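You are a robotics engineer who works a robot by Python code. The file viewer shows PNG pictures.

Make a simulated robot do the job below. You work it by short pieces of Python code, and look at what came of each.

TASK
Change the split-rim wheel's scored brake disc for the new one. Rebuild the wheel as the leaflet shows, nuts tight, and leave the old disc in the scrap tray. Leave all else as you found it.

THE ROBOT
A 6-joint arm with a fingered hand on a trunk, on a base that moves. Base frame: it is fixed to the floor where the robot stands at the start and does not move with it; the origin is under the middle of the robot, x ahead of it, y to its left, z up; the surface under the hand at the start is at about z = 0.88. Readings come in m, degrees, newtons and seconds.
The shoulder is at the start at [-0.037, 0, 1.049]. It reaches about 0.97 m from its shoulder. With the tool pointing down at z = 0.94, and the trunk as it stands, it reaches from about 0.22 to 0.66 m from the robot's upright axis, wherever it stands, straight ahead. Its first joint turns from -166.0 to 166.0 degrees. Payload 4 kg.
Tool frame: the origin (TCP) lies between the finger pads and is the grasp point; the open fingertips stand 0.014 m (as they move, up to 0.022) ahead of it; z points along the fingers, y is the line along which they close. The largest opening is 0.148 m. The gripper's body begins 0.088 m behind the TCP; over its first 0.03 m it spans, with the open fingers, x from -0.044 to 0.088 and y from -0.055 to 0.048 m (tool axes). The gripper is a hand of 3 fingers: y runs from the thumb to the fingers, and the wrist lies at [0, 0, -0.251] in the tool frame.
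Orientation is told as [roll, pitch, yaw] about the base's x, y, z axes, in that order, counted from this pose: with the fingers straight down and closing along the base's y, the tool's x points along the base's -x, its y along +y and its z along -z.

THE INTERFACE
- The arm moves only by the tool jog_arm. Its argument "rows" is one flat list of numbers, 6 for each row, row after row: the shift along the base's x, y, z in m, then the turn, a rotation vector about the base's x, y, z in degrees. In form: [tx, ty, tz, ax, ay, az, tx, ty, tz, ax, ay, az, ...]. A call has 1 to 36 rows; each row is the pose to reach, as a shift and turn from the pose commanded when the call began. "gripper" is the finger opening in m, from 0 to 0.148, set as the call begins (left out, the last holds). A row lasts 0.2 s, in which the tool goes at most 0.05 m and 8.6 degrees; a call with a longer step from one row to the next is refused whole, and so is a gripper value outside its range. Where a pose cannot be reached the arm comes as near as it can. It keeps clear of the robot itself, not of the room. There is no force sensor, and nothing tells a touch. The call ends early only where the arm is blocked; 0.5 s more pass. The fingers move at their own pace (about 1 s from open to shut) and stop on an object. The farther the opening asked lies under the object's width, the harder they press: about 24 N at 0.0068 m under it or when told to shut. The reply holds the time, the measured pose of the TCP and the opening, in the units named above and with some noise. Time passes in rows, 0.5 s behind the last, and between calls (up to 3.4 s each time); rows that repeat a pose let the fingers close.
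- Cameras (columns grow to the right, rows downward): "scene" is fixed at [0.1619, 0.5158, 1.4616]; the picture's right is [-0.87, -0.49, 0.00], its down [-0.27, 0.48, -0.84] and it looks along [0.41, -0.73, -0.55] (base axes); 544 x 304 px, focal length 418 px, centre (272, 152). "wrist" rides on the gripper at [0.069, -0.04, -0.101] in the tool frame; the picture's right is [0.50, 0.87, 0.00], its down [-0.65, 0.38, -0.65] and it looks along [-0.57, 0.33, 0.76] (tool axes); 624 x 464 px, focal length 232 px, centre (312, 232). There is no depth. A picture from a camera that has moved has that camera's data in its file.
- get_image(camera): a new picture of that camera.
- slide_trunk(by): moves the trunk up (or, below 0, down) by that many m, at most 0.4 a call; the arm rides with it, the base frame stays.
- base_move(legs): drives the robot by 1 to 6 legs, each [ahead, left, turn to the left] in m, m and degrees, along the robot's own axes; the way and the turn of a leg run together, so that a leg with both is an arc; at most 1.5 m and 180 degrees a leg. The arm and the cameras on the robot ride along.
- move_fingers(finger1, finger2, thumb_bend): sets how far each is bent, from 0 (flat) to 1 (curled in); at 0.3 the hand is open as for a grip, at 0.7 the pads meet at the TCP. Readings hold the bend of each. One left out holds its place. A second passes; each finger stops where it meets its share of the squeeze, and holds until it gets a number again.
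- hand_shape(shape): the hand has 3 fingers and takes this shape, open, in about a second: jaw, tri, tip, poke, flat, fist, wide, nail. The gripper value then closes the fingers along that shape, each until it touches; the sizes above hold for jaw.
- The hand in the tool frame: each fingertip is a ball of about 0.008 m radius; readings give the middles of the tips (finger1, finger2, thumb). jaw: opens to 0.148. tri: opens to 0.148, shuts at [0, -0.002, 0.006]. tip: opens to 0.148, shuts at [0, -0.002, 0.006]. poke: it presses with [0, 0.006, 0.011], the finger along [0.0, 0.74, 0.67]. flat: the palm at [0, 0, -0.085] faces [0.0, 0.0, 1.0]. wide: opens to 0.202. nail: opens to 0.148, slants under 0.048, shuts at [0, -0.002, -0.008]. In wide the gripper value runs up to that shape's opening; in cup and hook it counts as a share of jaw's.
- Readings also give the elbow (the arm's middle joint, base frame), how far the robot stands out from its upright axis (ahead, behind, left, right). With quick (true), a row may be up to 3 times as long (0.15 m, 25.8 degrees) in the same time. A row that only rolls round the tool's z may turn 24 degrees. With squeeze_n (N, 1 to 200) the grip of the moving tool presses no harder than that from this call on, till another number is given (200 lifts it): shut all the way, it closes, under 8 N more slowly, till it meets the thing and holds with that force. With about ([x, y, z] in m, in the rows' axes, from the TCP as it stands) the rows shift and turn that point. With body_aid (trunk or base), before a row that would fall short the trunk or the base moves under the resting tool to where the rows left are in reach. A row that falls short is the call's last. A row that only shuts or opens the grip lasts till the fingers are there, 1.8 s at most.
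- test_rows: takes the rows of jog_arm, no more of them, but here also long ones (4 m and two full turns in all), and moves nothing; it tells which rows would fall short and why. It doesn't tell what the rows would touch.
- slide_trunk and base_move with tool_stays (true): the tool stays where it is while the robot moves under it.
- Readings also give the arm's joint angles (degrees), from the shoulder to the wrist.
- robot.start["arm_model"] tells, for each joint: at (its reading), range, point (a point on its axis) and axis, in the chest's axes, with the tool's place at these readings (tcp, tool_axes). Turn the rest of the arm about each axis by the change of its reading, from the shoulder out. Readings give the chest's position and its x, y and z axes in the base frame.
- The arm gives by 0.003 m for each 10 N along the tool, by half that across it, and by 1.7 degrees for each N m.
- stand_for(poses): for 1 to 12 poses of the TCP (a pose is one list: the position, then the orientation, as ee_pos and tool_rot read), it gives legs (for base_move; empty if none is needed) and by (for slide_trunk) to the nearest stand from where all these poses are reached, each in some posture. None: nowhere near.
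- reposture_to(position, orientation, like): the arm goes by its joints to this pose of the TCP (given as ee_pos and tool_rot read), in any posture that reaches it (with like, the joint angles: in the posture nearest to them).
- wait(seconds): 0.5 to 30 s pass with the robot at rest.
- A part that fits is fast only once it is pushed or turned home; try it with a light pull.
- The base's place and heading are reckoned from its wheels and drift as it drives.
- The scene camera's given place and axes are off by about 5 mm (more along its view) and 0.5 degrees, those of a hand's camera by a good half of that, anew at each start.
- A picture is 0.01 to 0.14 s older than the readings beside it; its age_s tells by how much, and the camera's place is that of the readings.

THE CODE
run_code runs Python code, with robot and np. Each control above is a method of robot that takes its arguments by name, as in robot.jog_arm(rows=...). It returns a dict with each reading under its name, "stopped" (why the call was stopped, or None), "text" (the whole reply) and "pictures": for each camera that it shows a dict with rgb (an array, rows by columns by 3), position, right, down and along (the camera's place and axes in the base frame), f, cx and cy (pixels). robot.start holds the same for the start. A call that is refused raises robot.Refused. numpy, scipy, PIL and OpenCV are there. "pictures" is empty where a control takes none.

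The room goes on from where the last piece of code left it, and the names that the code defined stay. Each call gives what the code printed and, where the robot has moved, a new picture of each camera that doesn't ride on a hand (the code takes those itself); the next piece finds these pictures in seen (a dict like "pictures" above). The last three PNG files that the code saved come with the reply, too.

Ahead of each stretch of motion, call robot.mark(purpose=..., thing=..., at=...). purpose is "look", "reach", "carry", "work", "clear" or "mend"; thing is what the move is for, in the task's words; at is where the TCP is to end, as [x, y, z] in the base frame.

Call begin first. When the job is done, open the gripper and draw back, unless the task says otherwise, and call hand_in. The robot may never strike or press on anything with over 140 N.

Request:
begin()

```text
The code runs in /workdir/runs/start0.
time_s: 0.0
ee_pos: [0.3426, -0.2845, 1.1396]
tool_rot: [0.0, 0.0, 0.0]
gripper_width: 0.1481
shape: jaw
bend: [0.3, 0.3, 0.3]
fingertips: [[0.0708, 0.0407, 0.0051], [-0.0707, 0.041, 0.0057], [-0.0006, -0.0817, 0.0059]]
joint angles: [42.4, 6.0, 0.0, 84.4, 7.0, 82.0, -132.9]
elbow: [0.084, -0.0516, 1.4019]
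trunk travel left (down, up): [-0.2, 0.117]
robot x, y, heading: [0.0004, 0.0008, -0.2]
stands out: [0.425, 0.309, 0.352, 0.376]
chest position: [-0.0652, 0.0005, 1.0554]
chest axes: [[0.9839, 0.0, -0.1789], [0.0, 1.0, 0.0], [0.1789, 0.0, 0.9839]]
at 0 s; pictures: scene
```

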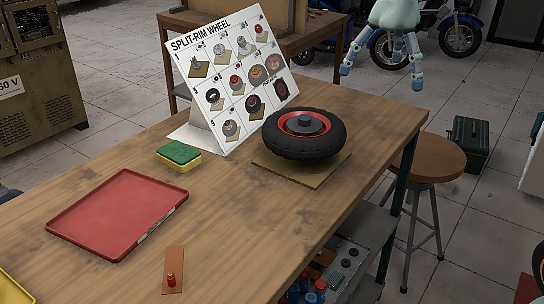

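```python
from PIL import Image
import json
print({k:(v if k not in ('pictures',) else None) for k,v in robot.start.items()})
def grab(cam, name=None, scale=2):
    r = robot.get_image(camera=cam)
    p = r['pictures'][cam]
    im = Image.fromarray(p['rgb'])
    if name:
        im.resize((im.width*scale, im.height*scale), Image.LANCZOS).save(name)
    return p
s = grab('scene','scene.png',3)
w = grab('wrist','wrist.png',2)
print({k:v for k,v in s.items() if k!='rgb'})
print({k:v for k,v in w.items() if k!='rgb'})
```

```text
{'stopped': None, 'text': 'time_s: 0.0\nee_pos: [0.3426, -0.2845, 1.1396]\ntool_rot: [0.0, 0.0, 0.0]\ngripper_width: 0.1481\nshape: jaw\nbend: [0.3, 0.3, 0.3]\nfingertips: [[0.0708, 0.0407, 0.0051], [-0.0707, 0.041, 0.0057], [-0.0006, -0.0817, 0.0059]]\njoint angles: [42.4, 6.0, 0.0, 84.4, 7.0, 82.0, -132.9]\nelbow: [0.084, -0.0516, 1.4019]\ntrunk travel left (down, up): [-0.2, 0.117]\nrobot x, y, heading: [0.0004, 0.0008, -0.2]\nstands out: [0.425, 0.309, 0.352, 0.376]\nchest position: [-0.0652, 0.0005, 1.0554]\nchest axes: [[0.9839, 0.0, -0.1789], [0.0, 1.0, 0.0], [0.1789, 0.0, 0.9839]]', 'time_s': 0.0, 'ee_pos': [0.3426, -0.2845, 1.1396], 'tool_rot': [0.0, 0.0, 0.0], 'gripper_width': 0.1481, 'shape': 'jaw', 'bend': [0.3, 0.3, 0.3], 'fingertips': [[0.0708, 0.0407, 0.0051], [-0.0707, 0.041, 0.0057], [-0.0006, -0.0817, 0.0059]], 'joint angles': [42.4, 6.0, 0.0, 84.4, 7.0, 82.0, -132.9], 'elbow': [0.084, -0.0516, 1.4019], 'trunk travel left (down, up)': [-0.2, 0.117], 'robot x, y, heading': [0.0004, 0.0008, -0.2], 'stands out': [0.425, 0.309, 0.352, 0.376], 'chest position': [-0.0652, 0.0005, 1.0554], 'chest axes': [[0.9839, 0.0, -0.1789], [0.0, 1.0, 0.0], [0.1789, 0.0, 0.9839]], 'pictures': None, 'arm_model': {'at': [42.37, 6.0, 0.0, 84.4, 7.01, 81.98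, -132.89], 'range': [[-164.0, 164.0], [-84.0, 118.0], [0.0, 0.0], [2.0, 147.0], [-164.0, 164.0], [-115.0, 115.0], [-172.0, 172.0]], 'point': [[0.03, 0.0, -0.1675], [0.03, 0.0, 0.0], [0.0387, -0.0079, 0.1117], [0.0869, -0.0519, 0.3684], [0.1688, -0.1266, 0.4056], [0.3424, -0.2849, 0.404], [0.3549, -0.2849, 0.3351]], 'axis': [[0.0, 0.0, -1.0], [0.6739, 0.7388, 0.0], [0.0, 0.0, 0.0], [0.6739, 0.7388, 0.0], [0.7388, -0.6739, -0.007], [0.6695, 0.7327, 0.1221], [0.1795, -0.0001, -0.9838]], 'slides': [False, False, False, False, False, False, False], 'tcp': [0.3874, -0.285, 0.1574], 'tool_axes': [[-0.9838, -0.0001, -0.1795], [-0.0001, 1.0, -0.0001], [0.1795, -0.0001, -0.9838]]}}
{'position': array([0.1619, 0.5158, 1.4616]), 'right': array([-0.8692, -0.4945,  0.    ]), 'down': array([-0.2713,  0.4769, -0.8361]), 'along': array([ 0.4135, -0.7267, -0.5486]), 'f': 417.6, 'cx': 272.0, 'cy': 152.0, 'age_s': 0.029}
{'position': array([ 0.2734, -0.3259,  1.2393]), 'right': array([-0.4996,  0.8663, -0.0013]), 'down': array([0.6553, 0.379 , 0.6534]), 'along': array([ 0.5665,  0.3256, -0.757 ]), 'f': 232.3, 'cx': 312.0, 'cy': 232.0, 'age_s': 0.03}
at 0 s; pictures: scene.png, wrist.png
```

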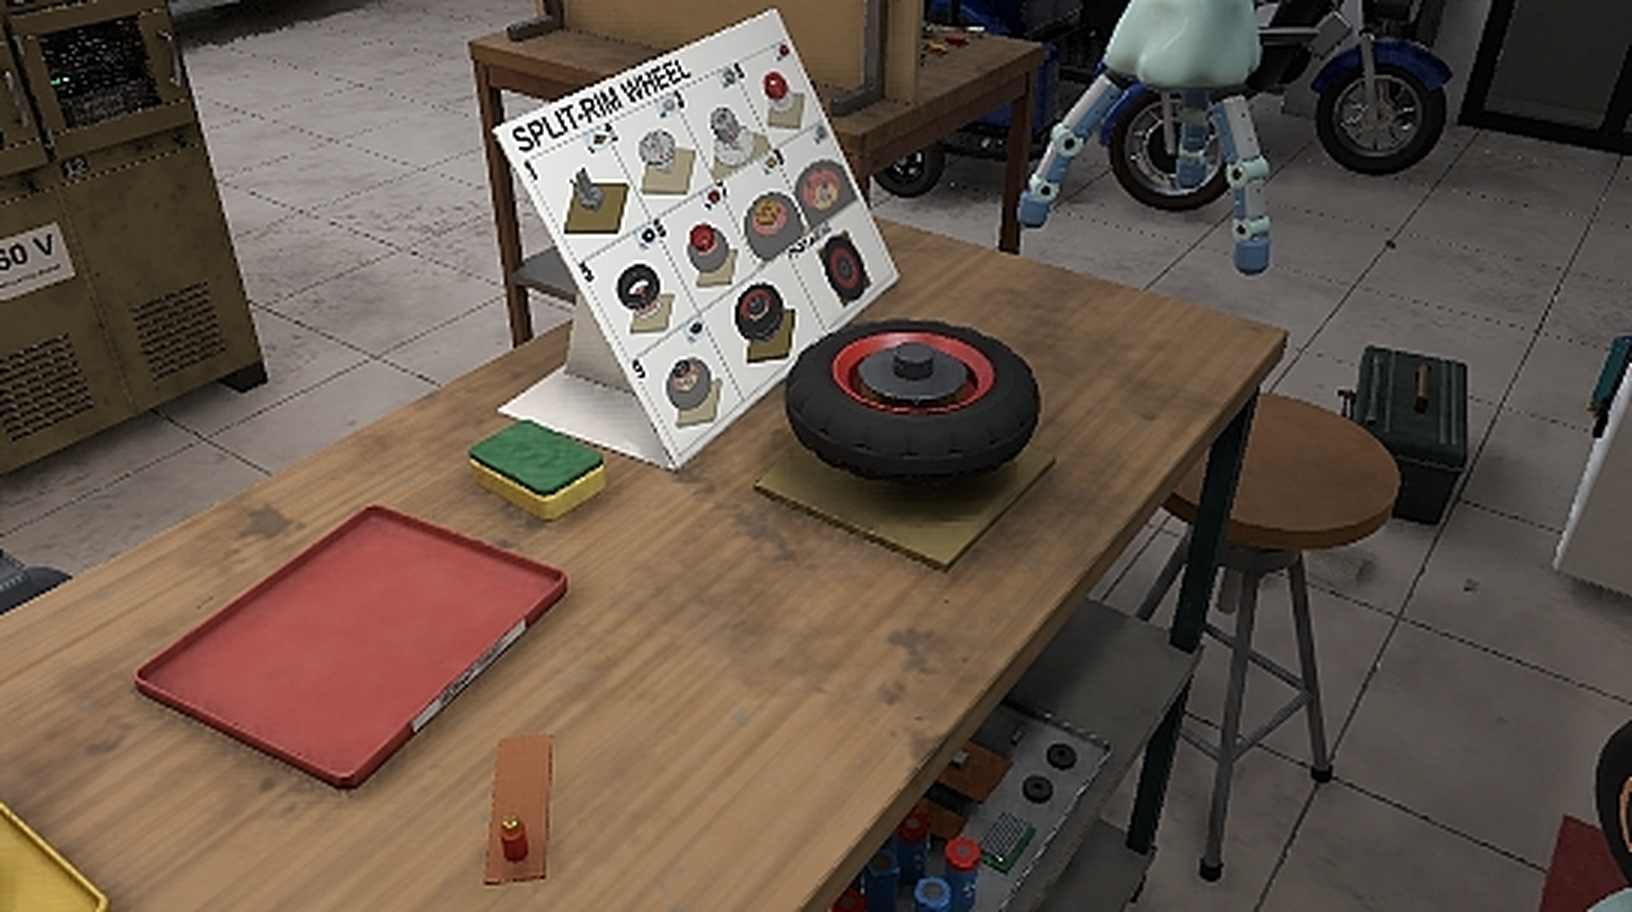

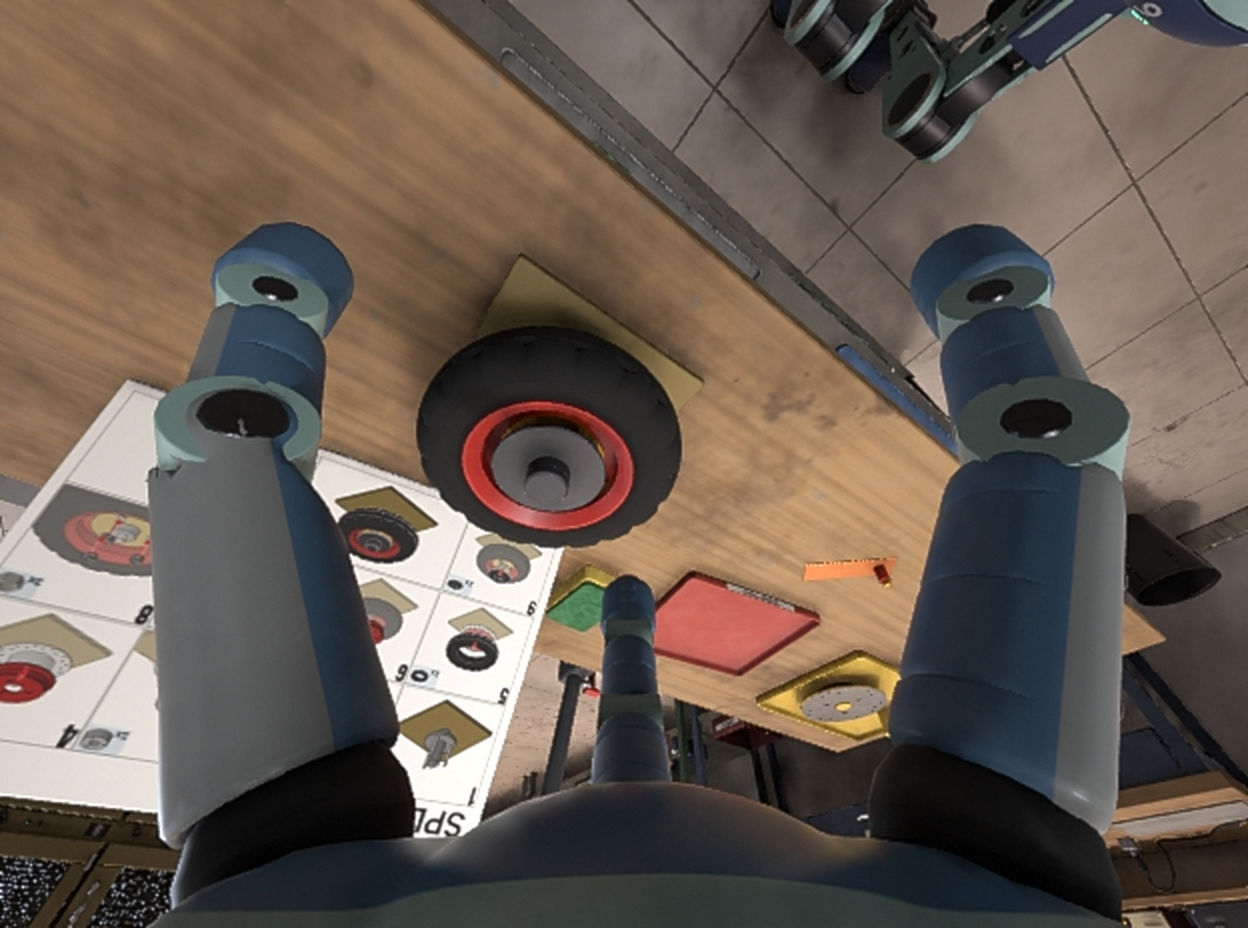

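```python
import cv2
from scipy.spatial.transform import Rotation as Rot
def ray(p,u,v):
    d = np.array(p['along'])+ (u-p['cx'])/p['f']*np.array(p['right']) + (v-p['cy'])/p['f']*np.array(p['down'])
    return np.array(p['position']), d/np.linalg.norm(d)
def onz(p,u,v,z):
    o,d = ray(p,u,v); t=(z-o[2])/d[2]; return o+t*d
def proj(p,X):
    X=np.asarray(X,float); d=X-np.array(p['position'])
    z=d@np.array(p['along'])
    return np.stack([p['cx']+p['f']*(d@np.array(p['right']))/z, p['cy']+p['f']*(d@np.array(p['down']))/z],-1)
def tri(obs):
    A=np.zeros((3,3));b=np.zeros(3)
    for p,u,v in obs:
        o,d=ray(p,u,v); M=np.eye(3)-np.outer(d,d); A+=M; b+=M@o
    X=np.linalg.solve(A,b)
    return X,[np.round(proj(p,X)-[u,v],1) for p,u,v in obs]
def avg(cam,n=6):
    ps=[robot.get_image(camera=cam)['pictures'][cam] for i in range(n)]
    p=dict(ps[-1]); p['rgb']=np.clip(np.mean([q['rgb'].astype(float) for q in ps],0),0,255).astype(np.uint8)
    for k in ('position','right','down','along'): p[k]=np.mean([q[k] for q in ps],0)
    return p
def crop(p,box,scale,name,gamma=1.0):
    a=p['rgb']
    if gamma!=1: a=(255*(a/255.)**gamma).astype(np.uint8)
    im=Image.fromarray(a).crop(box); im=im.resize((int(im.width*scale),int(im.height*scale)),Image.BICUBIC); im.save(name)
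def ortho(p,z,x0,x1,y0,y1,res,name=None,gamma=1.0,grid=None):
    # top view: up = +x, left = +y
    xs=np.arange(x1,x0,-res); ys=np.arange(y1,y0,-res)
    X,Y=np.meshgrid(xs,ys,indexing='ij')
    P=np.stack([X,Y,np.full_like(X,z)],-1)
    uv=proj(p,P).astype(np.float32)
    a=p['rgb']
    if gamma!=1: a=(255*(a/255.)**gamma).astype(np.uint8)
    im=cv2.remap(a,uv[...,0]-0.5,uv[...,1]-0.5,cv2.INTER_CUBIC)
    if grid:
        im=im.copy()
        for gx in np.arange(np.ceil(x0/grid)*grid,x1,grid):
            r=int(round((x1-gx)/res)); cv2.line(im,(0,r),(12,r),(0,255,255),1); cv2.putText(im,'%.2f'%gx,(14,r+4),0,0.4,(0,255,255),1)
            for gy in np.arange(np.ceil(y0/grid)*grid,y1,grid):
                c=int(round((y1-gy)/res)); cv2.circle(im,(c,r),1,(0,255,255),-1)
        for gy in np.arange(np.ceil(y0/grid)*grid,y1,grid):
            c=int(round((y1-gy)/res)); cv2.line(im,(c,0),(c,12),(0,255,255),1); cv2.putText(im,'%.2f'%gy,(c-16,24),0,0.4,(0,255,255),1)
    if name: Image.fromarray(im).save(name)
    return im
s0=avg('scene',10); w0=avg('wrist',10)
crop(s0,(150,0,310,165),7,'a.png')
crop(w0,(0,170,300,440),4,'b.png')
ortho(s0,0.88,0.1,0.9,-0.6,0.7,0.001,'c.png',grid=0.1)
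print(tri([(s0,911/3,354/3),(w0,546/2,487/2*2/1 if False else 487/1*0.5*1)]))
for nm,a,b in [('base c1',(946,563),(702,380)),('base c2',(1054,458),(521,255)),('red tray',(345,787),(819,619)),('red tray',(567,577),(695,573)),('knob',(911,354),(546,487))]:
    print(nm,tri([(s0,a[0]/3,a[1]/3),(w0,b[0]/2,b[1]/2)]))
```

```text
(array([ 0.51344821, -0.25778177,  0.99405961]), [array([1.7, 2.2]), array([-1.9,  4. ])])
base c1 (array([ 0.4294388 , -0.16233057,  0.88798016]), [array([3.4, 2.4]), array([-2.4,  4.8])])
base c2 (array([ 0.4114789 , -0.33791971,  0.88624981]), [array([3.1, 1.8]), array([-2.2,  6.1])])
red tray (array([0.65407514, 0.20875874, 0.88840566]), [array([1.5, 2. ]), array([-0.6,  1.5])])
red tray (array([ 0.65757148, -0.00561956,  0.89119925]), [array([2.4, 3.3]), array([-1.4,  3.3])])
knob (array([ 0.51344821, -0.25778177,  0.99405961]), [array([1.7, 2.2]), array([-1.9,  4. ])])
at 0 s; pictures: a.png, b.png, c.png
```

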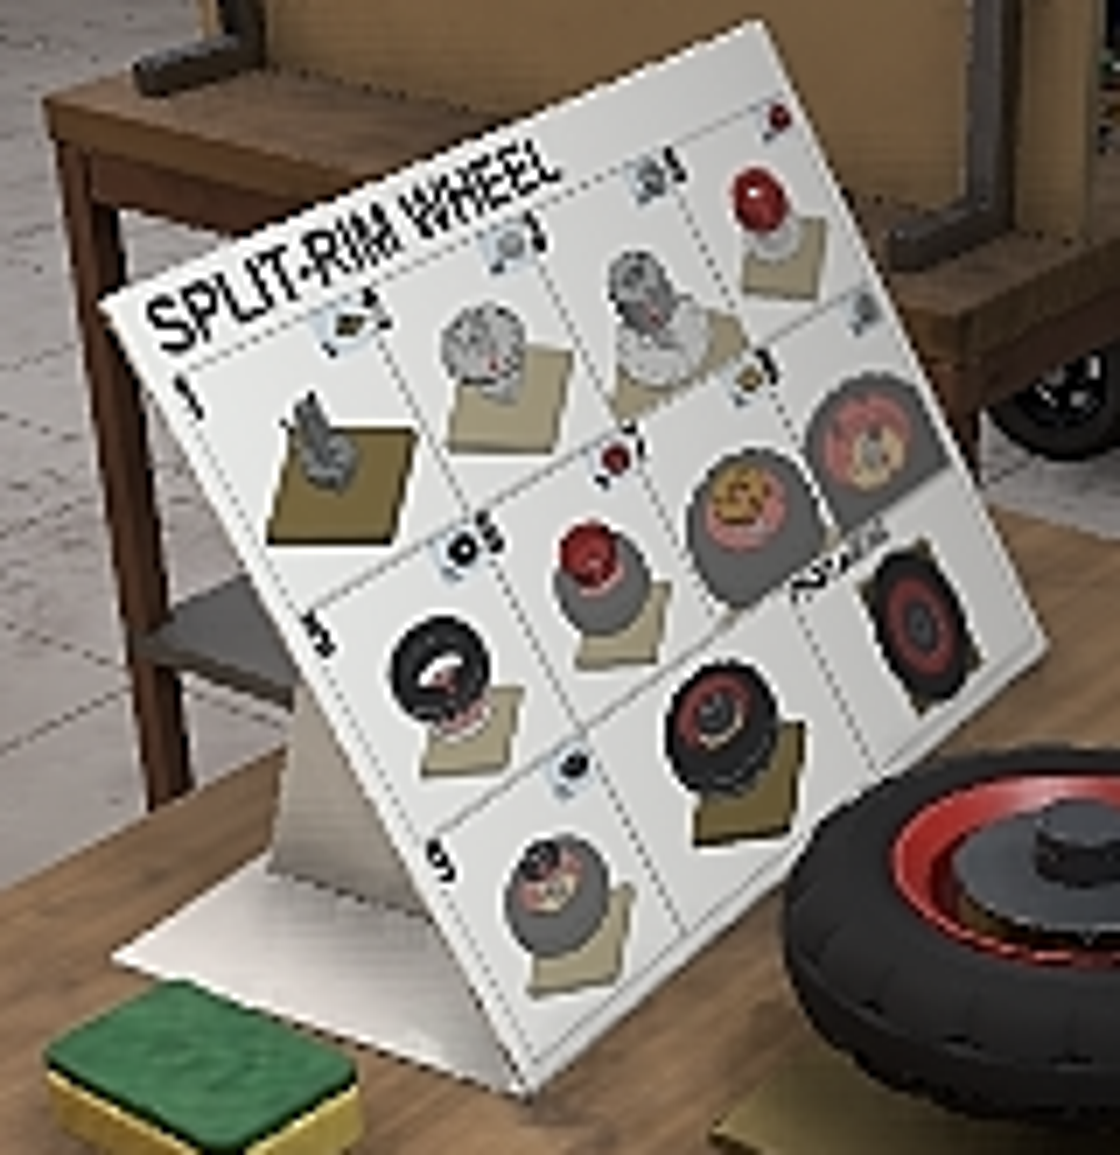

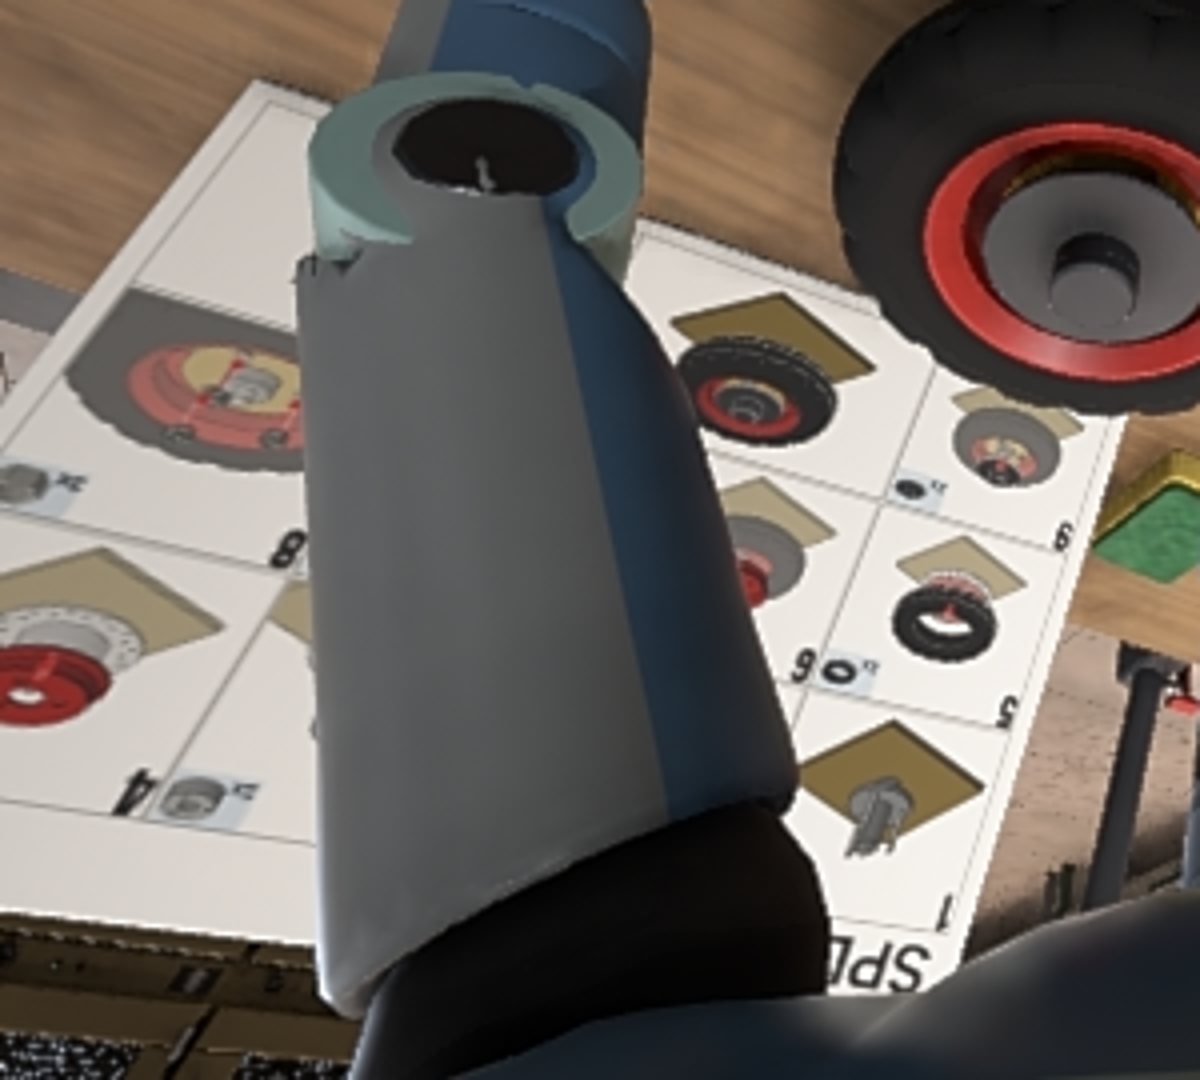

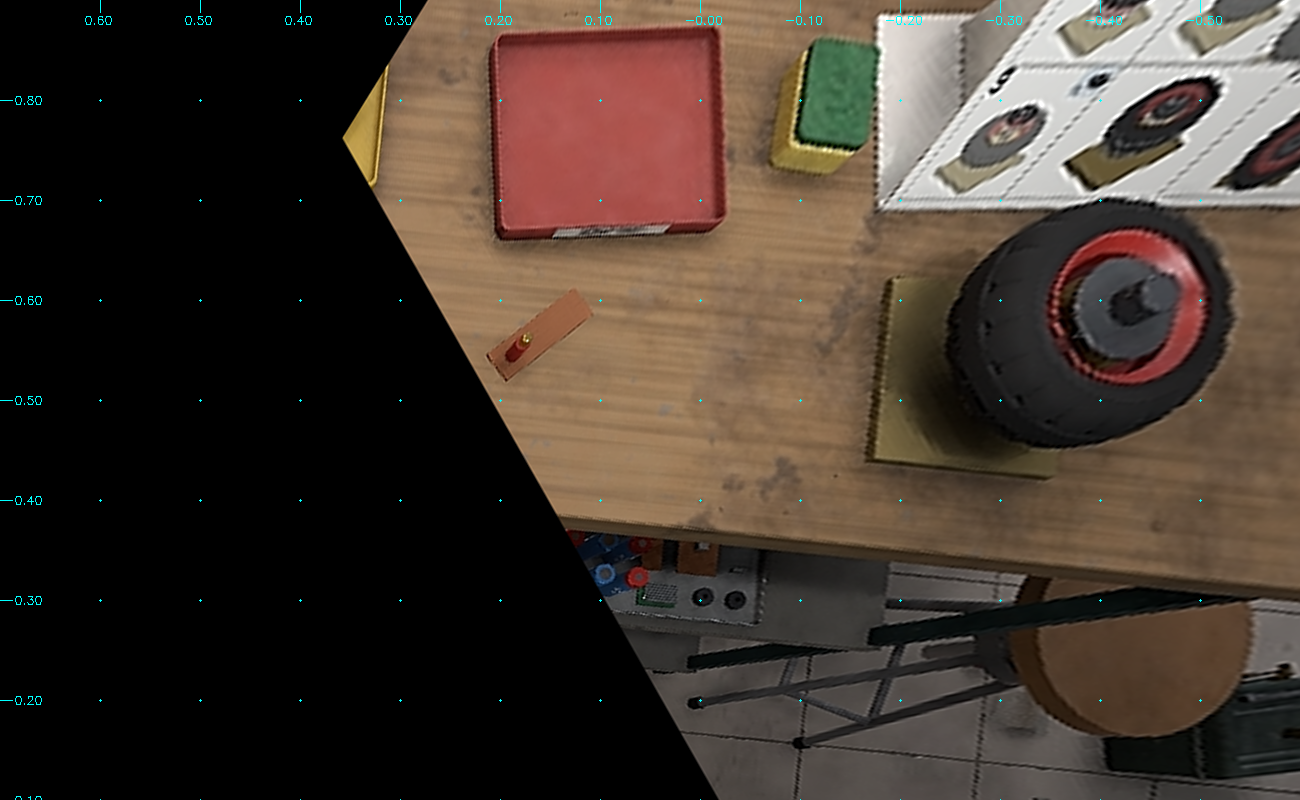

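```python
def sc(u,v): return (150+u/7, v/7)
BL=onz(s0,*sc(525,1097),0.882); BR=onz(s0,*sc(1048,648),0.882)
print(BL,BR, tri([(s0,*sc(1048,648)),(w0,64.25,190)]))
e=(BR-BL)/np.linalg.norm(BR-BL)
o,d=ray(s0,*sc(100,298)); t=((BL-o)@e)/(d@e); TL=o+t*d
o,d=ray(s0,*sc(757,17)); t=((BR-o)@e)/(d@e); TR=o+t*d
print(TL,TR)
R0=np.diag([-1.,1,-1])
def Rtool(rpy): return Rot.from_euler('xyz',rpy,degrees=True).as_matrix()@R0
def rpy_of(R): return Rot.from_matrix(R@R0.T).as_euler('xyz',degrees=True)
CP=np.array([0.069,-0.04,-0.101])
CA=R0.T@np.array([w0['right'],w0['down'],w0['along']]).T
print(CA.T)
def camat(pos,R):
    A=R@CA
    return dict(position=np.array(pos)+R@CP,right=A[:,0],down=A[:,1],along=A[:,2],f=232.3,cx=312,cy=232)
print(robot.test_rows.__doc__)
for P in ([0.515,-0.258,0.99],[0.76,0.09,0.9],[0.8,0.42,0.9]):
    print(P, robot.stand_for(poses=[P+[0,0,0]]))
ortho(w0,0.89,0.3,1.1,-0.3,0.9,0.001,'c.png',grid=0.1)
crop(w0,(280,260,480,400),6,'b.png')
crop(s0,(240,90,370,200),9,'a.png',gamma=0.7)
```

```text
[ 0.68980201 -0.17558089  0.882     ] [ 0.69402309 -0.60043848  0.882     ] (array([ 0.69557653, -0.6110046 ,  0.87138755]), [array([0.9, 1.6]), array([-2.4,  2.7])])
[ 0.83721255 -0.17411632  1.14765633] [ 0.84447661 -0.59894368  1.14640216]
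[[ 0.4996  0.8663  0.0013]
 [-0.6553  0.379  -0.6534]
 [-0.5665  0.3256  0.757 ]]
None
[0.515, -0.258, 0.99] {'stopped': None, 'text': 'legs: [[0.075, 0.0, 0.0]]\nby: 0.0', 'legs': [[0.075, 0.0, 0.0]], 'by': 0.0, 'pictures': {}}
[0.76, 0.09, 0.9] {'stopped': None, 'text': 'legs: None\nby: None', 'legs': None, 'by': None, 'pictures': {}}
[0.8, 0.42, 0.9] {'stopped': None, 'text': 'legs: [[0.675, 0.975, 0.0]]\nby: 0.1', 'legs': [[0.675, 0.975, 0.0]], 'by': 0.1, 'pictures': {}}
at 0 s; pictures: scene, c.png, b.png, a.png
```

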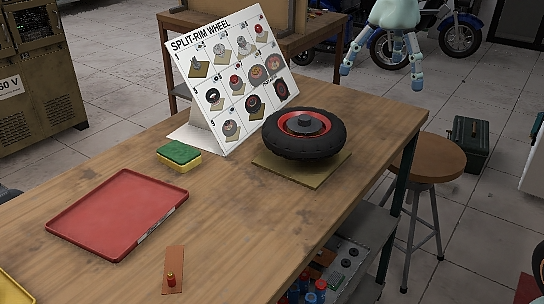

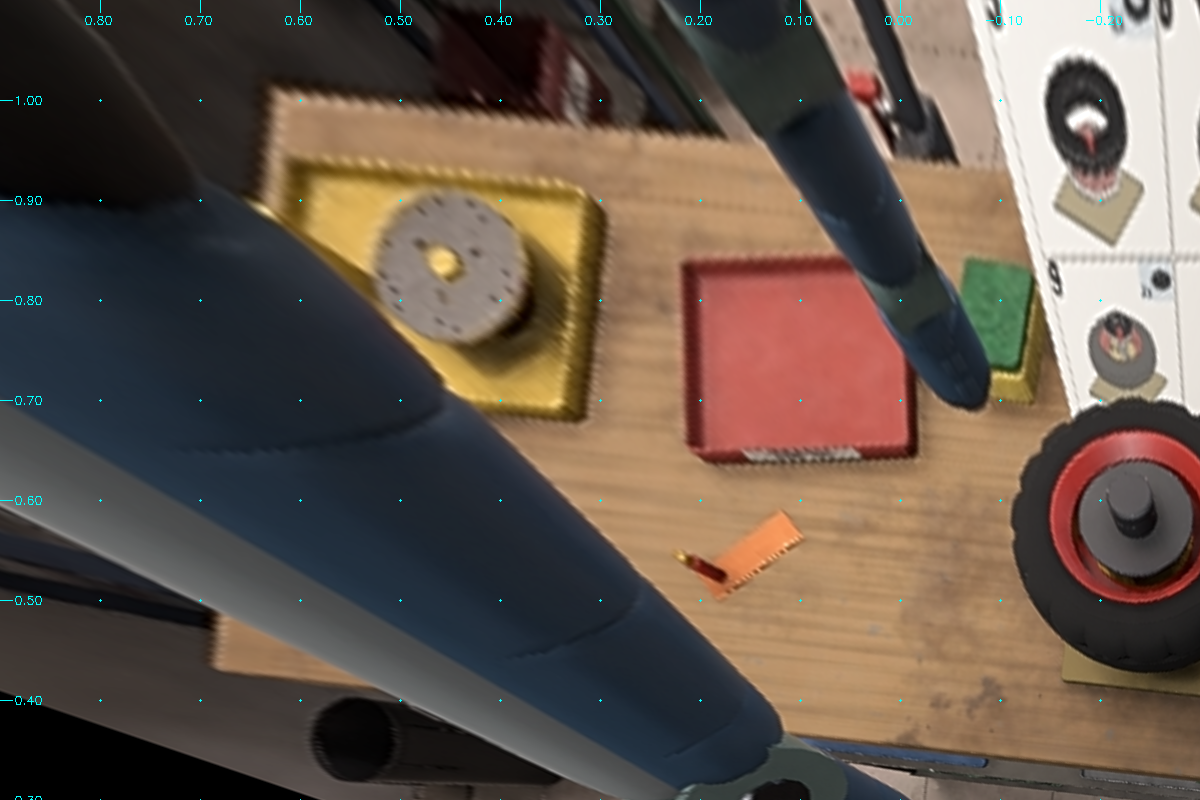

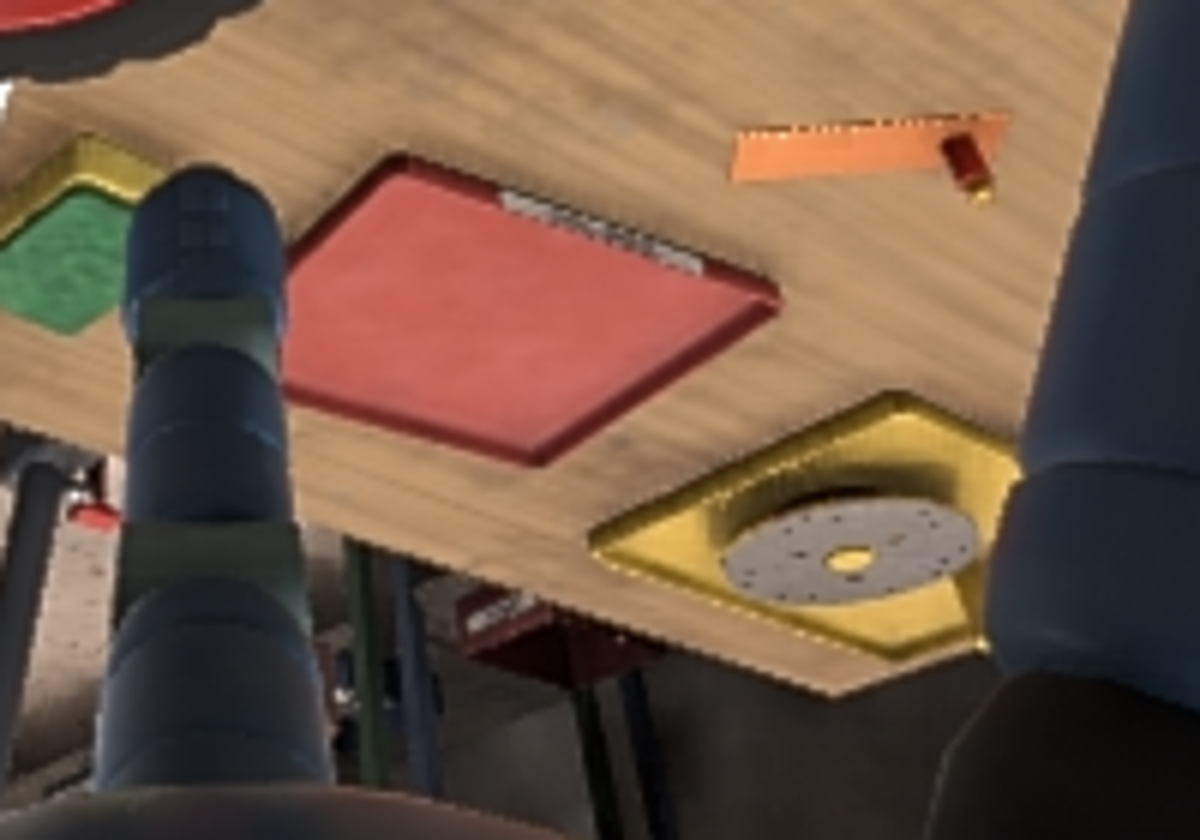

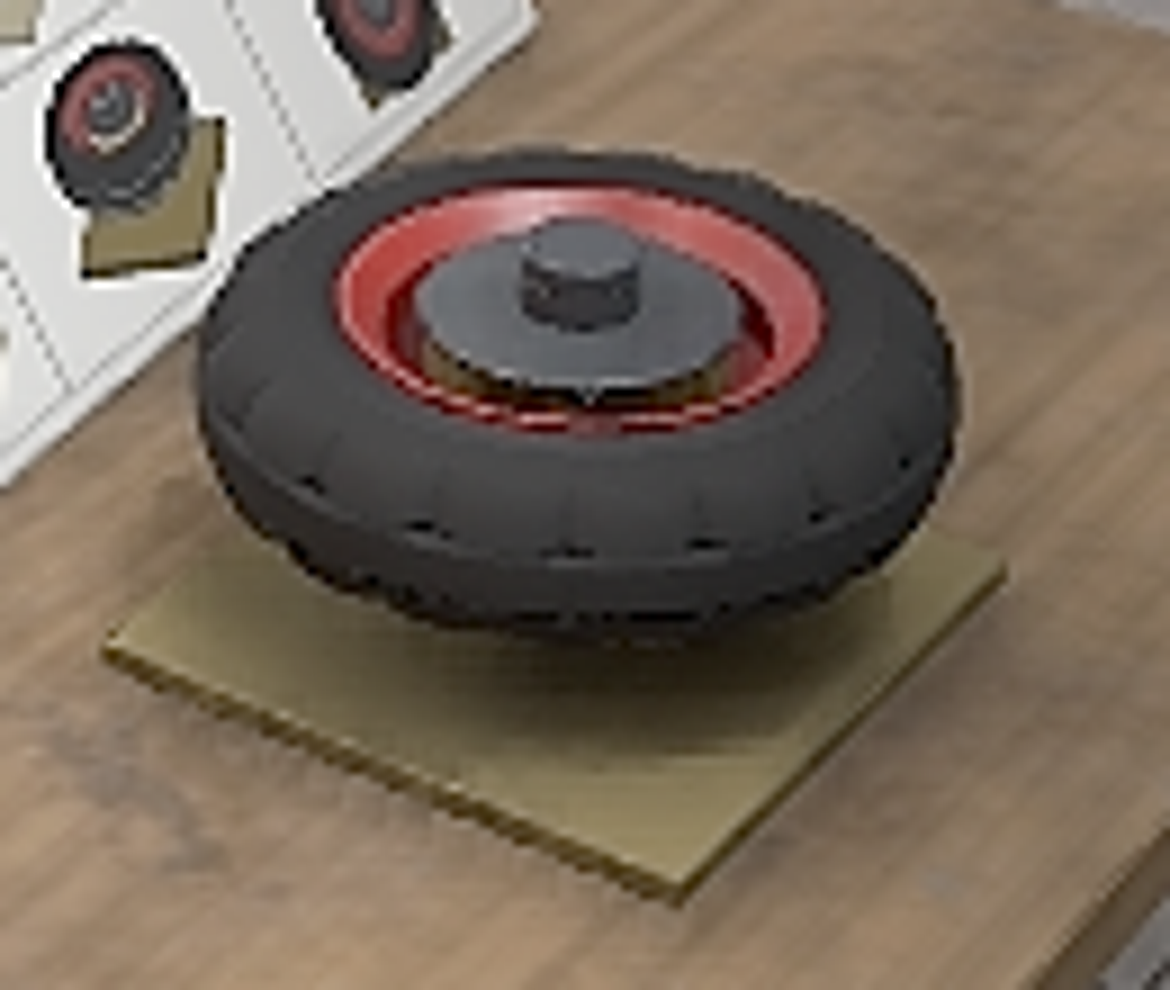

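```python
for P in ([0.515,-0.258,0.92],[0.515,-0.258,1.08],[0.62,0.09,0.92],[0.66,0.09,0.92],[0.70,0.09,0.92],[0.72,0.09,0.92],[0.74,0.09,0.92],[0.76,0.09,0.92],[0.7,0.42,0.92],[0.74,0.42,0.92],[0.78,0.42,0.92]):
    for o in ([0,0,0],[0,-10,0],[0,-20,0]):
        r=robot.stand_for(poses=[P+o]); print(P,o,r['legs'],r['by'])
cur=np.array(robot.start['ee_pos'])
for P in ([0.515,-0.258,0.92],[0.515,-0.258,1.1],[0.66,0.09,0.92],[0.75,0.09,0.92]):
    print(robot.test_rows(rows=list(np.array(P)-cur)+[0,0,0])['text'])
crop(w0,(370,0,624,120),5,'a.png',gamma=0.7)
```

```text
[0.515, -0.258, 0.92] [0, 0, 0] [[0.075, 0.0, 0.0]] 0.0
[0.515, -0.258, 0.92] [0, -10, 0] [] 0.0
[0.515, -0.258, 0.92] [0, -20, 0] [] 0.0
[0.515, -0.258, 1.08] [0, 0, 0] [[0.075, 0.0, 0.0]] 0.1
[0.515, -0.258, 1.08] [0, -10, 0] [] 0.1
[0.515, -0.258, 1.08] [0, -20, 0] [] 0.1
[0.62, 0.09, 0.92] [0, 0, 0] [[0.075, 0.0, 0.0]] 0.1
[0.62, 0.09, 0.92] [0, -10, 0] [[0.075, 0.0, 0.0]] 0.0
[0.62, 0.09, 0.92] [0, -20, 0] [] 0.1
[0.66, 0.09, 0.92] [0, 0, 0] [[0.075, 0.075, 0.0]] 0.1
[0.66, 0.09, 0.92] [0, -10, 0] [[0.075, 0.0, 0.0]] 0.1
[0.66, 0.09, 0.92] [0, -20, 0] [[0.075, 0.0, 0.0]] 0.0
[0.7, 0.09, 0.92] [0, 0, 0] [[0.075, 0.075, 0.0]] 0.1
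[0.7, 0.09, 0.92] [0, -10, 0] [[0.075, 0.075, 0.0]] 0.1
[0.7, 0.09, 0.92] [0, -20, 0] [[0.075, 0.0, 0.0]] 0.1
[0.72, 0.09, 0.92] [0, 0, 0] [[0.075, 0.075, 0.0]] 0.1
[0.72, 0.09, 0.92] [0, -10, 0] [[0.075, 0.075, 0.0]] 0.1
[0.72, 0.09, 0.92] [0, -20, 0] [[0.075, 0.0, 0.0]] 0.1
[0.74, 0.09, 0.92] [0, 0, 0] [[0.075, 0.075, 0.0]] 0.1
[0.74, 0.09, 0.92] [0, -10, 0] [[0.075, 0.075, 0.0]] 0.1
[0.74, 0.09, 0.92] [0, -20, 0] [[0.075, 0.075, 0.0]] 0.1
[0.76, 0.09, 0.92] [0, 0, 0] None None
[0.76, 0.09, 0.92] [0, -10, 0] [[0.075, 0.075, 0.0]] 0.1
[0.76, 0.09, 0.92] [0, -20, 0] [[0.075, 0.075, 0.0]] 0.1
[0.7, 0.42, 0.92] [0, 0, 0] [[0.15, 0.6, 0.0]] 0.1
[0.7, 0.42, 0.92] [0, -10, 0] [[0.075, 0.375, 0.0]] 0.1
[0.7, 0.42, 0.92] [0, -20, 0] [[0.075, 0.225, 0.0]] 0.1
[0.74, 0.42, 0.92] [0, 0, 0] [[0.15, 0.6, 0.0]] 0.1
[0.74, 0.42, 0.92] [0, -10, 0] [[0.15, 0.6, 0.0]] 0.1
[0.74, 0.42, 0.92] [0, -20, 0] [[0.075, 0.375, 0.0]] 0.1
[0.78, 0.42, 0.92] [0, 0, 0] [[0.675, 0.975, 0.0]] 0.1
[0.78, 0.42, 0.92] [0, -10, 0] [[0.15, 0.6, 0.0]] 0.1
[0.78, 0.42, 0.92] [0, -20, 0] [[0.15, 0.6, 0.0]] 0.1
every row is in reach
fingertips at the last pose, as now bent (base frame): [[0.444, -0.217, 0.914], [0.586, -0.217, 0.914], [0.515, -0.34, 0.914]]
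every row is in reach
fingertips at the last pose, as now bent (base frame): [[0.444, -0.217, 1.094], [0.586, -0.217, 1.094], [0.515, -0.34, 1.094]]
every row is in reach
fingertips at the last pose, as now bent (base frame): [[0.589, 0.131, 0.914], [0.731, 0.131, 0.914], [0.66, 0.008, 0.914]]
would fall short: row 1 (row 1: the arm is stretched; short by 0.121 m and 0.0 degrees; no clear posture reaches the last pose from here; it does with the base 0.2 m ahead and 0.0 to the left; it does with the tool turned by [0.0, -30.0, 0.0] degrees about the base axes; with body_aid the robot looks for a place from which the rows are in reach)
fingertips at the last pose, as now bent (base frame): [[0.679, 0.131, 0.914], [0.821, 0.131, 0.914], [0.75, 0.008, 0.914]]
at 0 s; pictures: scene, a.png
```

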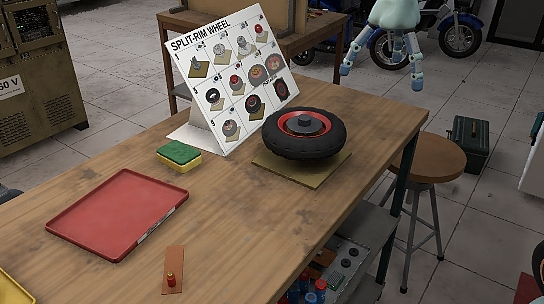

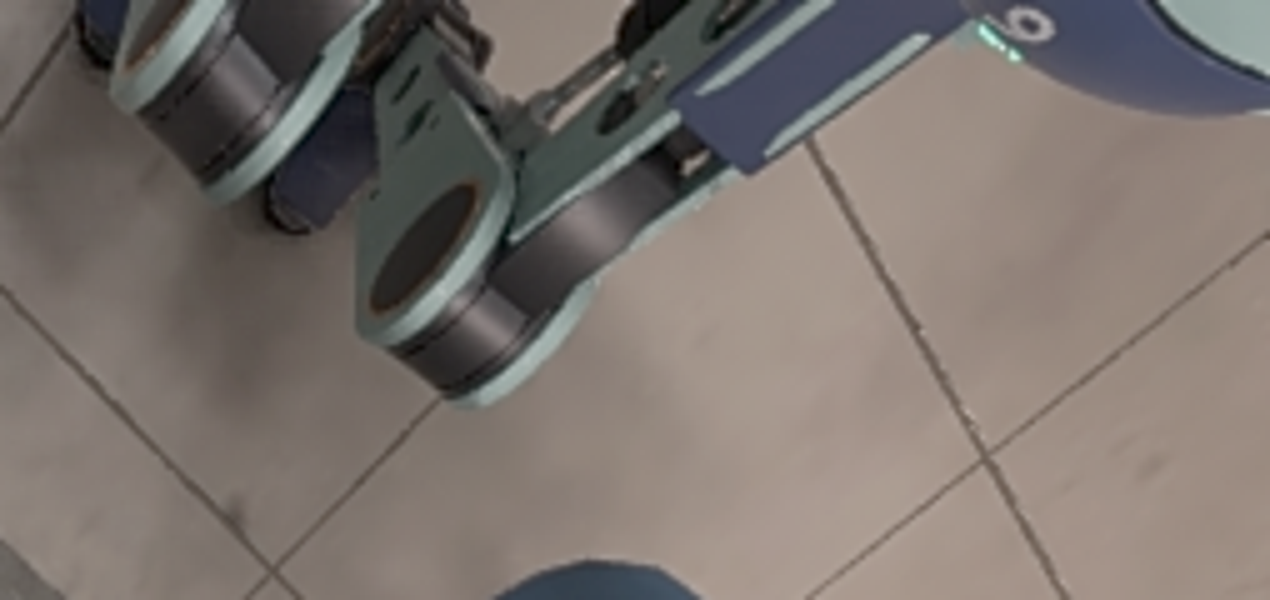

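```python
for PP in ([[0.515,-0.258,1.1],[0.48,-0.5,0.9],[0.55,0.0,0.9]],[[0.515,-0.258,1.1],[0.5,-0.56,0.9],[0.55,0.0,0.9]],[[0.515,-0.258,1.1],[0.5,-0.62,0.9],[0.55,0.0,0.9]],[[0.74,-0.2,0.9]],[[0.72,-0.1,0.9]],[[0.75,0.09,0.9]],[[0.76,0.39,0.92]],[[0.75,0.39,0.92]],[[0.77,0.45,0.92]],[[0.8,0.55,0.92]]):
    r=robot.stand_for(poses=[P+[0,0,0] for P in PP]); print(PP,r['legs'],r['by'])
for u,v in [(1285,335),(805,910),(897,222),(0,618)]:
    print(onz(s0,u/3,v/3,0.88))
for z in (0.4,0.5,0.6): print(onz(w0,370+470/5,405/5,z), onz(w0,370+225/5,205/5,z))
```

```text
[[0.515, -0.258, 1.1], [0.48, -0.5, 0.9], [0.55, 0.0, 0.9]] [[0.075, -0.075, 0.0]] 0.1
[[0.515, -0.258, 1.1], [0.5, -0.56, 0.9], [0.55, 0.0, 0.9]] [[0.075, -0.075, 0.0]] 0.1
[[0.515, -0.258, 1.1], [0.5, -0.62, 0.9], [0.55, 0.0, 0.9]] [[0.0, -0.225, 0.0]] 0.1
[[0.74, -0.2, 0.9]] [[0.075, -0.075, 0.0], [0.0, 0.0, 60.0]] 0.1
[[0.72, -0.1, 0.9]] [[0.075, -0.075, 0.0]] 0.1
[[0.75, 0.09, 0.9]] [[0.075, 0.075, 0.0], [0.0, 0.0, -30.0]] 0.1
[[0.76, 0.39, 0.92]] [[0.15, 0.6, 0.0]] 0.1
[[0.75, 0.39, 0.92]] [[0.15, 0.6, 0.0]] 0.1
[[0.77, 0.45, 0.92]] [[0.6, 0.975, 0.0]] 0.0
[[0.8, 0.55, 0.92]] [[0.6, 0.975, 0.0]] 0.0
[ 0.30400143 -0.67498492  0.88      ]
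[0.38236892 0.14049193 0.88      ]
[ 0.76653636 -0.74059714  0.88      ]
[0.99842283 0.21208274 0.88      ]
[0.14113572 0.13264094 0.4       ] [ 0.14776872 -0.0678555   0.4       ]
[0.1568946 0.0780072 0.5      ] [ 0.1627373 -0.0986007  0.5      ]
[0.17265348 0.02337347 0.6       ] [ 0.17770588 -0.12934591  0.6       ]
at 0 s; pictures: scene
```

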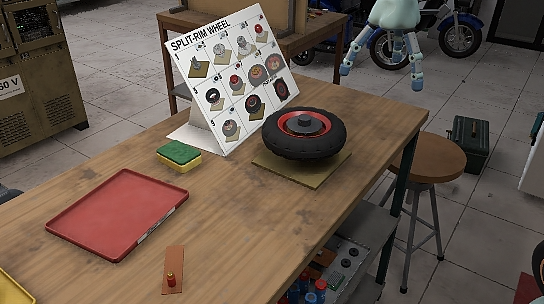

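```python
LAST={}
def show(r):
    global LAST
    LAST=r
    print('t',r['time_s'],'stopped',r['stopped'],'pos',r['ee_pos'],'rot',r['tool_rot'],'w',r['gripper_width'],'bend',r['bend'])
    print('   q',r['joint angles'],'base',r['robot x, y, heading'],'trunk',r['trunk travel left (down, up)'],'out',r['stands out'])
    return r
robot.mark(purpose='reach',thing='split-rim wheel',at=[0.418,-0.36,1.24])
r=show(robot.slide_trunk(by=0.1))
r=show(robot.base_move(legs=[[0.075,-0.075,0]]))
print(r['text'])
w1=avg('wrist',6); crop(w1,(0,0,624,464),2,'a.png')
```

```text
t 1.8 stopped None pos [0.34, -0.2866, 1.239] rot [-0.1, -0.2, -0.1] w 0.1481 bend [0.3, 0.3, 0.3]
   q [41.6, 6.7, 0.0, 88.8, 3.9, 80.0, -132.1] base [0.0003, 0.0008, -0.2] trunk [-0.3, 0.017] out [0.423, 0.26, 0.352, 0.376]
t 3.5 stopped None pos [0.4202, -0.3584, 1.2393] rot [-0.1, -0.1, -0.1] w 0.1481 bend [0.3, 0.3, 0.3]
   q [41.6, 6.7, 0.0, 88.7, 4.0, 80.1, -132.1] base [0.0771, -0.0717, 0.3] trunk [-0.299, 0.018] out [0.426, 0.26, 0.352, 0.377]
time_s: 3.5
ee_pos: [0.4202, -0.3584, 1.2393]
tool_rot: [-0.1, -0.1, -0.1]
gripper_width: 0.1481
shape: jaw
bend: [0.3, 0.3, 0.3]
fingertips: [[0.0708, 0.0407, 0.0051], [-0.0707, 0.041, 0.0057], [-0.0006, -0.0817, 0.0059]]
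joint angles: [41.6, 6.7, 0.0, 88.7, 4.0, 80.1, -132.1]
elbow: [0.1581, -0.1282, 1.5095]
trunk travel left (down, up): [-0.299, 0.018]
robot x, y, heading: [0.0771, -0.0717, 0.3]
stands out: [0.426, 0.26, 0.352, 0.377]
chest position: [0.0322, -0.0748, 1.1541]
chest axes: [[0.9949, 0.0003, -0.1012], [-0.0003, 1.0, 0.0004], [0.1012, -0.0003, 0.9949]]
at 3 s; pictures: scene, a.png
```

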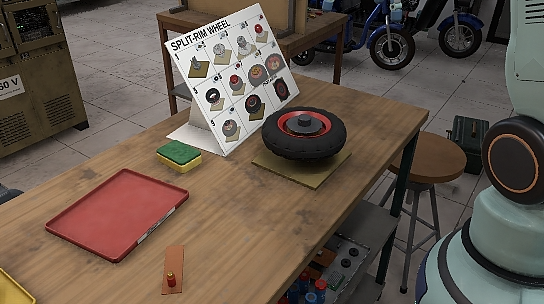

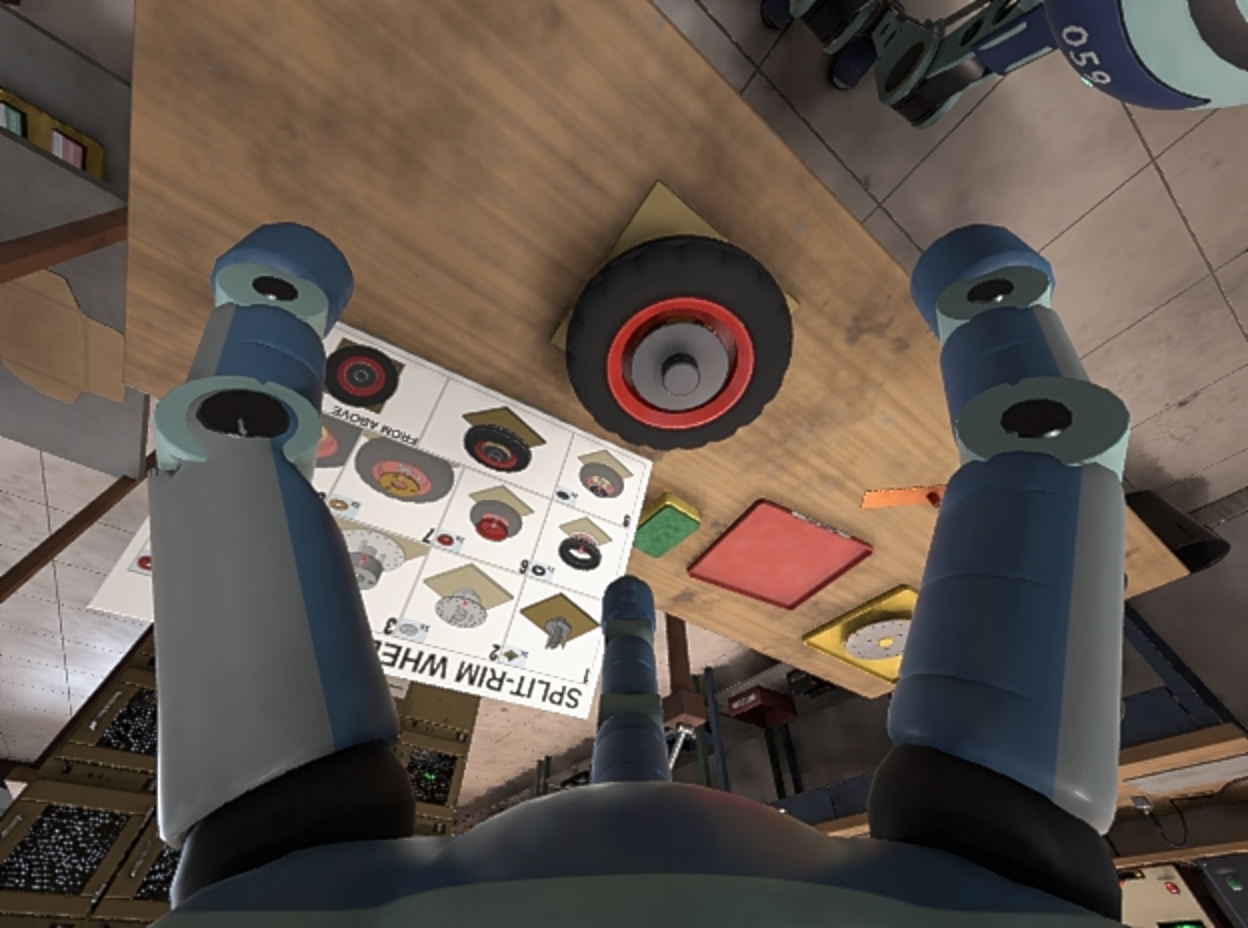

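```python
CMD=[np.array(LAST['ee_pos']),Rtool(LAST['tool_rot'])]
def sync(r=None):
    r=r or LAST
    CMD[0]=np.array(r['ee_pos']); CMD[1]=Rtool(r['tool_rot'])
def row(p,R): return list(np.array(p)-CMD[0])+list(Rot.from_matrix(R@CMD[1].T).as_rotvec(degrees=True))
def Ry(a): return Rot.from_euler('y',a,degrees=True).as_matrix()
def Rz(a): return Rot.from_euler('z',a,degrees=True).as_matrix()
def Rx(a): return Rot.from_euler('x',a,degrees=True).as_matrix()
n=np.cross(BR-BL,TL-BL); n/=np.linalg.norm(n); n*=np.sign(n[2])
Rl=Ry(-36)@Rz(-30)@R0
cam=np.array([0.585,-0.42,1.16]); Pl=cam-Rl@CP
print(Pl,rpy_of(Rl))
for t in LAST['fingertips']:
    T=Pl+Rl@np.array(t); print(T,(T-BL)@n)
c=camat(Pl,Rl)
im=w1['rgb'].copy()
for i in range(5):
    a=BL+(BR-BL)*i/4; b=TL+(TR-TL)*i/4
    cv2.line(im,tuple(proj(c,a).astype(int)),tuple(proj(c,b).astype(int)),(0,255,0),1)
for f in (0.02,0.31,0.6,0.88,1):
    a=BL+(TL-BL)*f; b=BR+(TR-BR)*f
    cv2.line(im,tuple(proj(c,a).astype(int)),tuple(proj(c,b).astype(int)),(0,255,0),1)
Image.fromarray(im).resize((1248,928)).save('a.png')
print(robot.test_rows(rows=row(Pl,Rl))['text'])
```

```text
[ 0.70889007 -0.41985898  1.12516854] [ 19.96462874 -30.59970343 -35.51333116]
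[ 0.67874672 -0.34921175  1.09696417] 0.11547893759638653
[ 0.77835978 -0.41970194  1.16859565] 0.06375144129027512
[ 0.67973004 -0.49091326  1.09668973] 0.11571696320770927
every row is in reach
fingertips at the last pose, as now bent (base frame): [[0.678, -0.349, 1.096], [0.778, -0.42, 1.168], [0.678, -0.491, 1.096]]
at 3 s; pictures: scene, a.png
```

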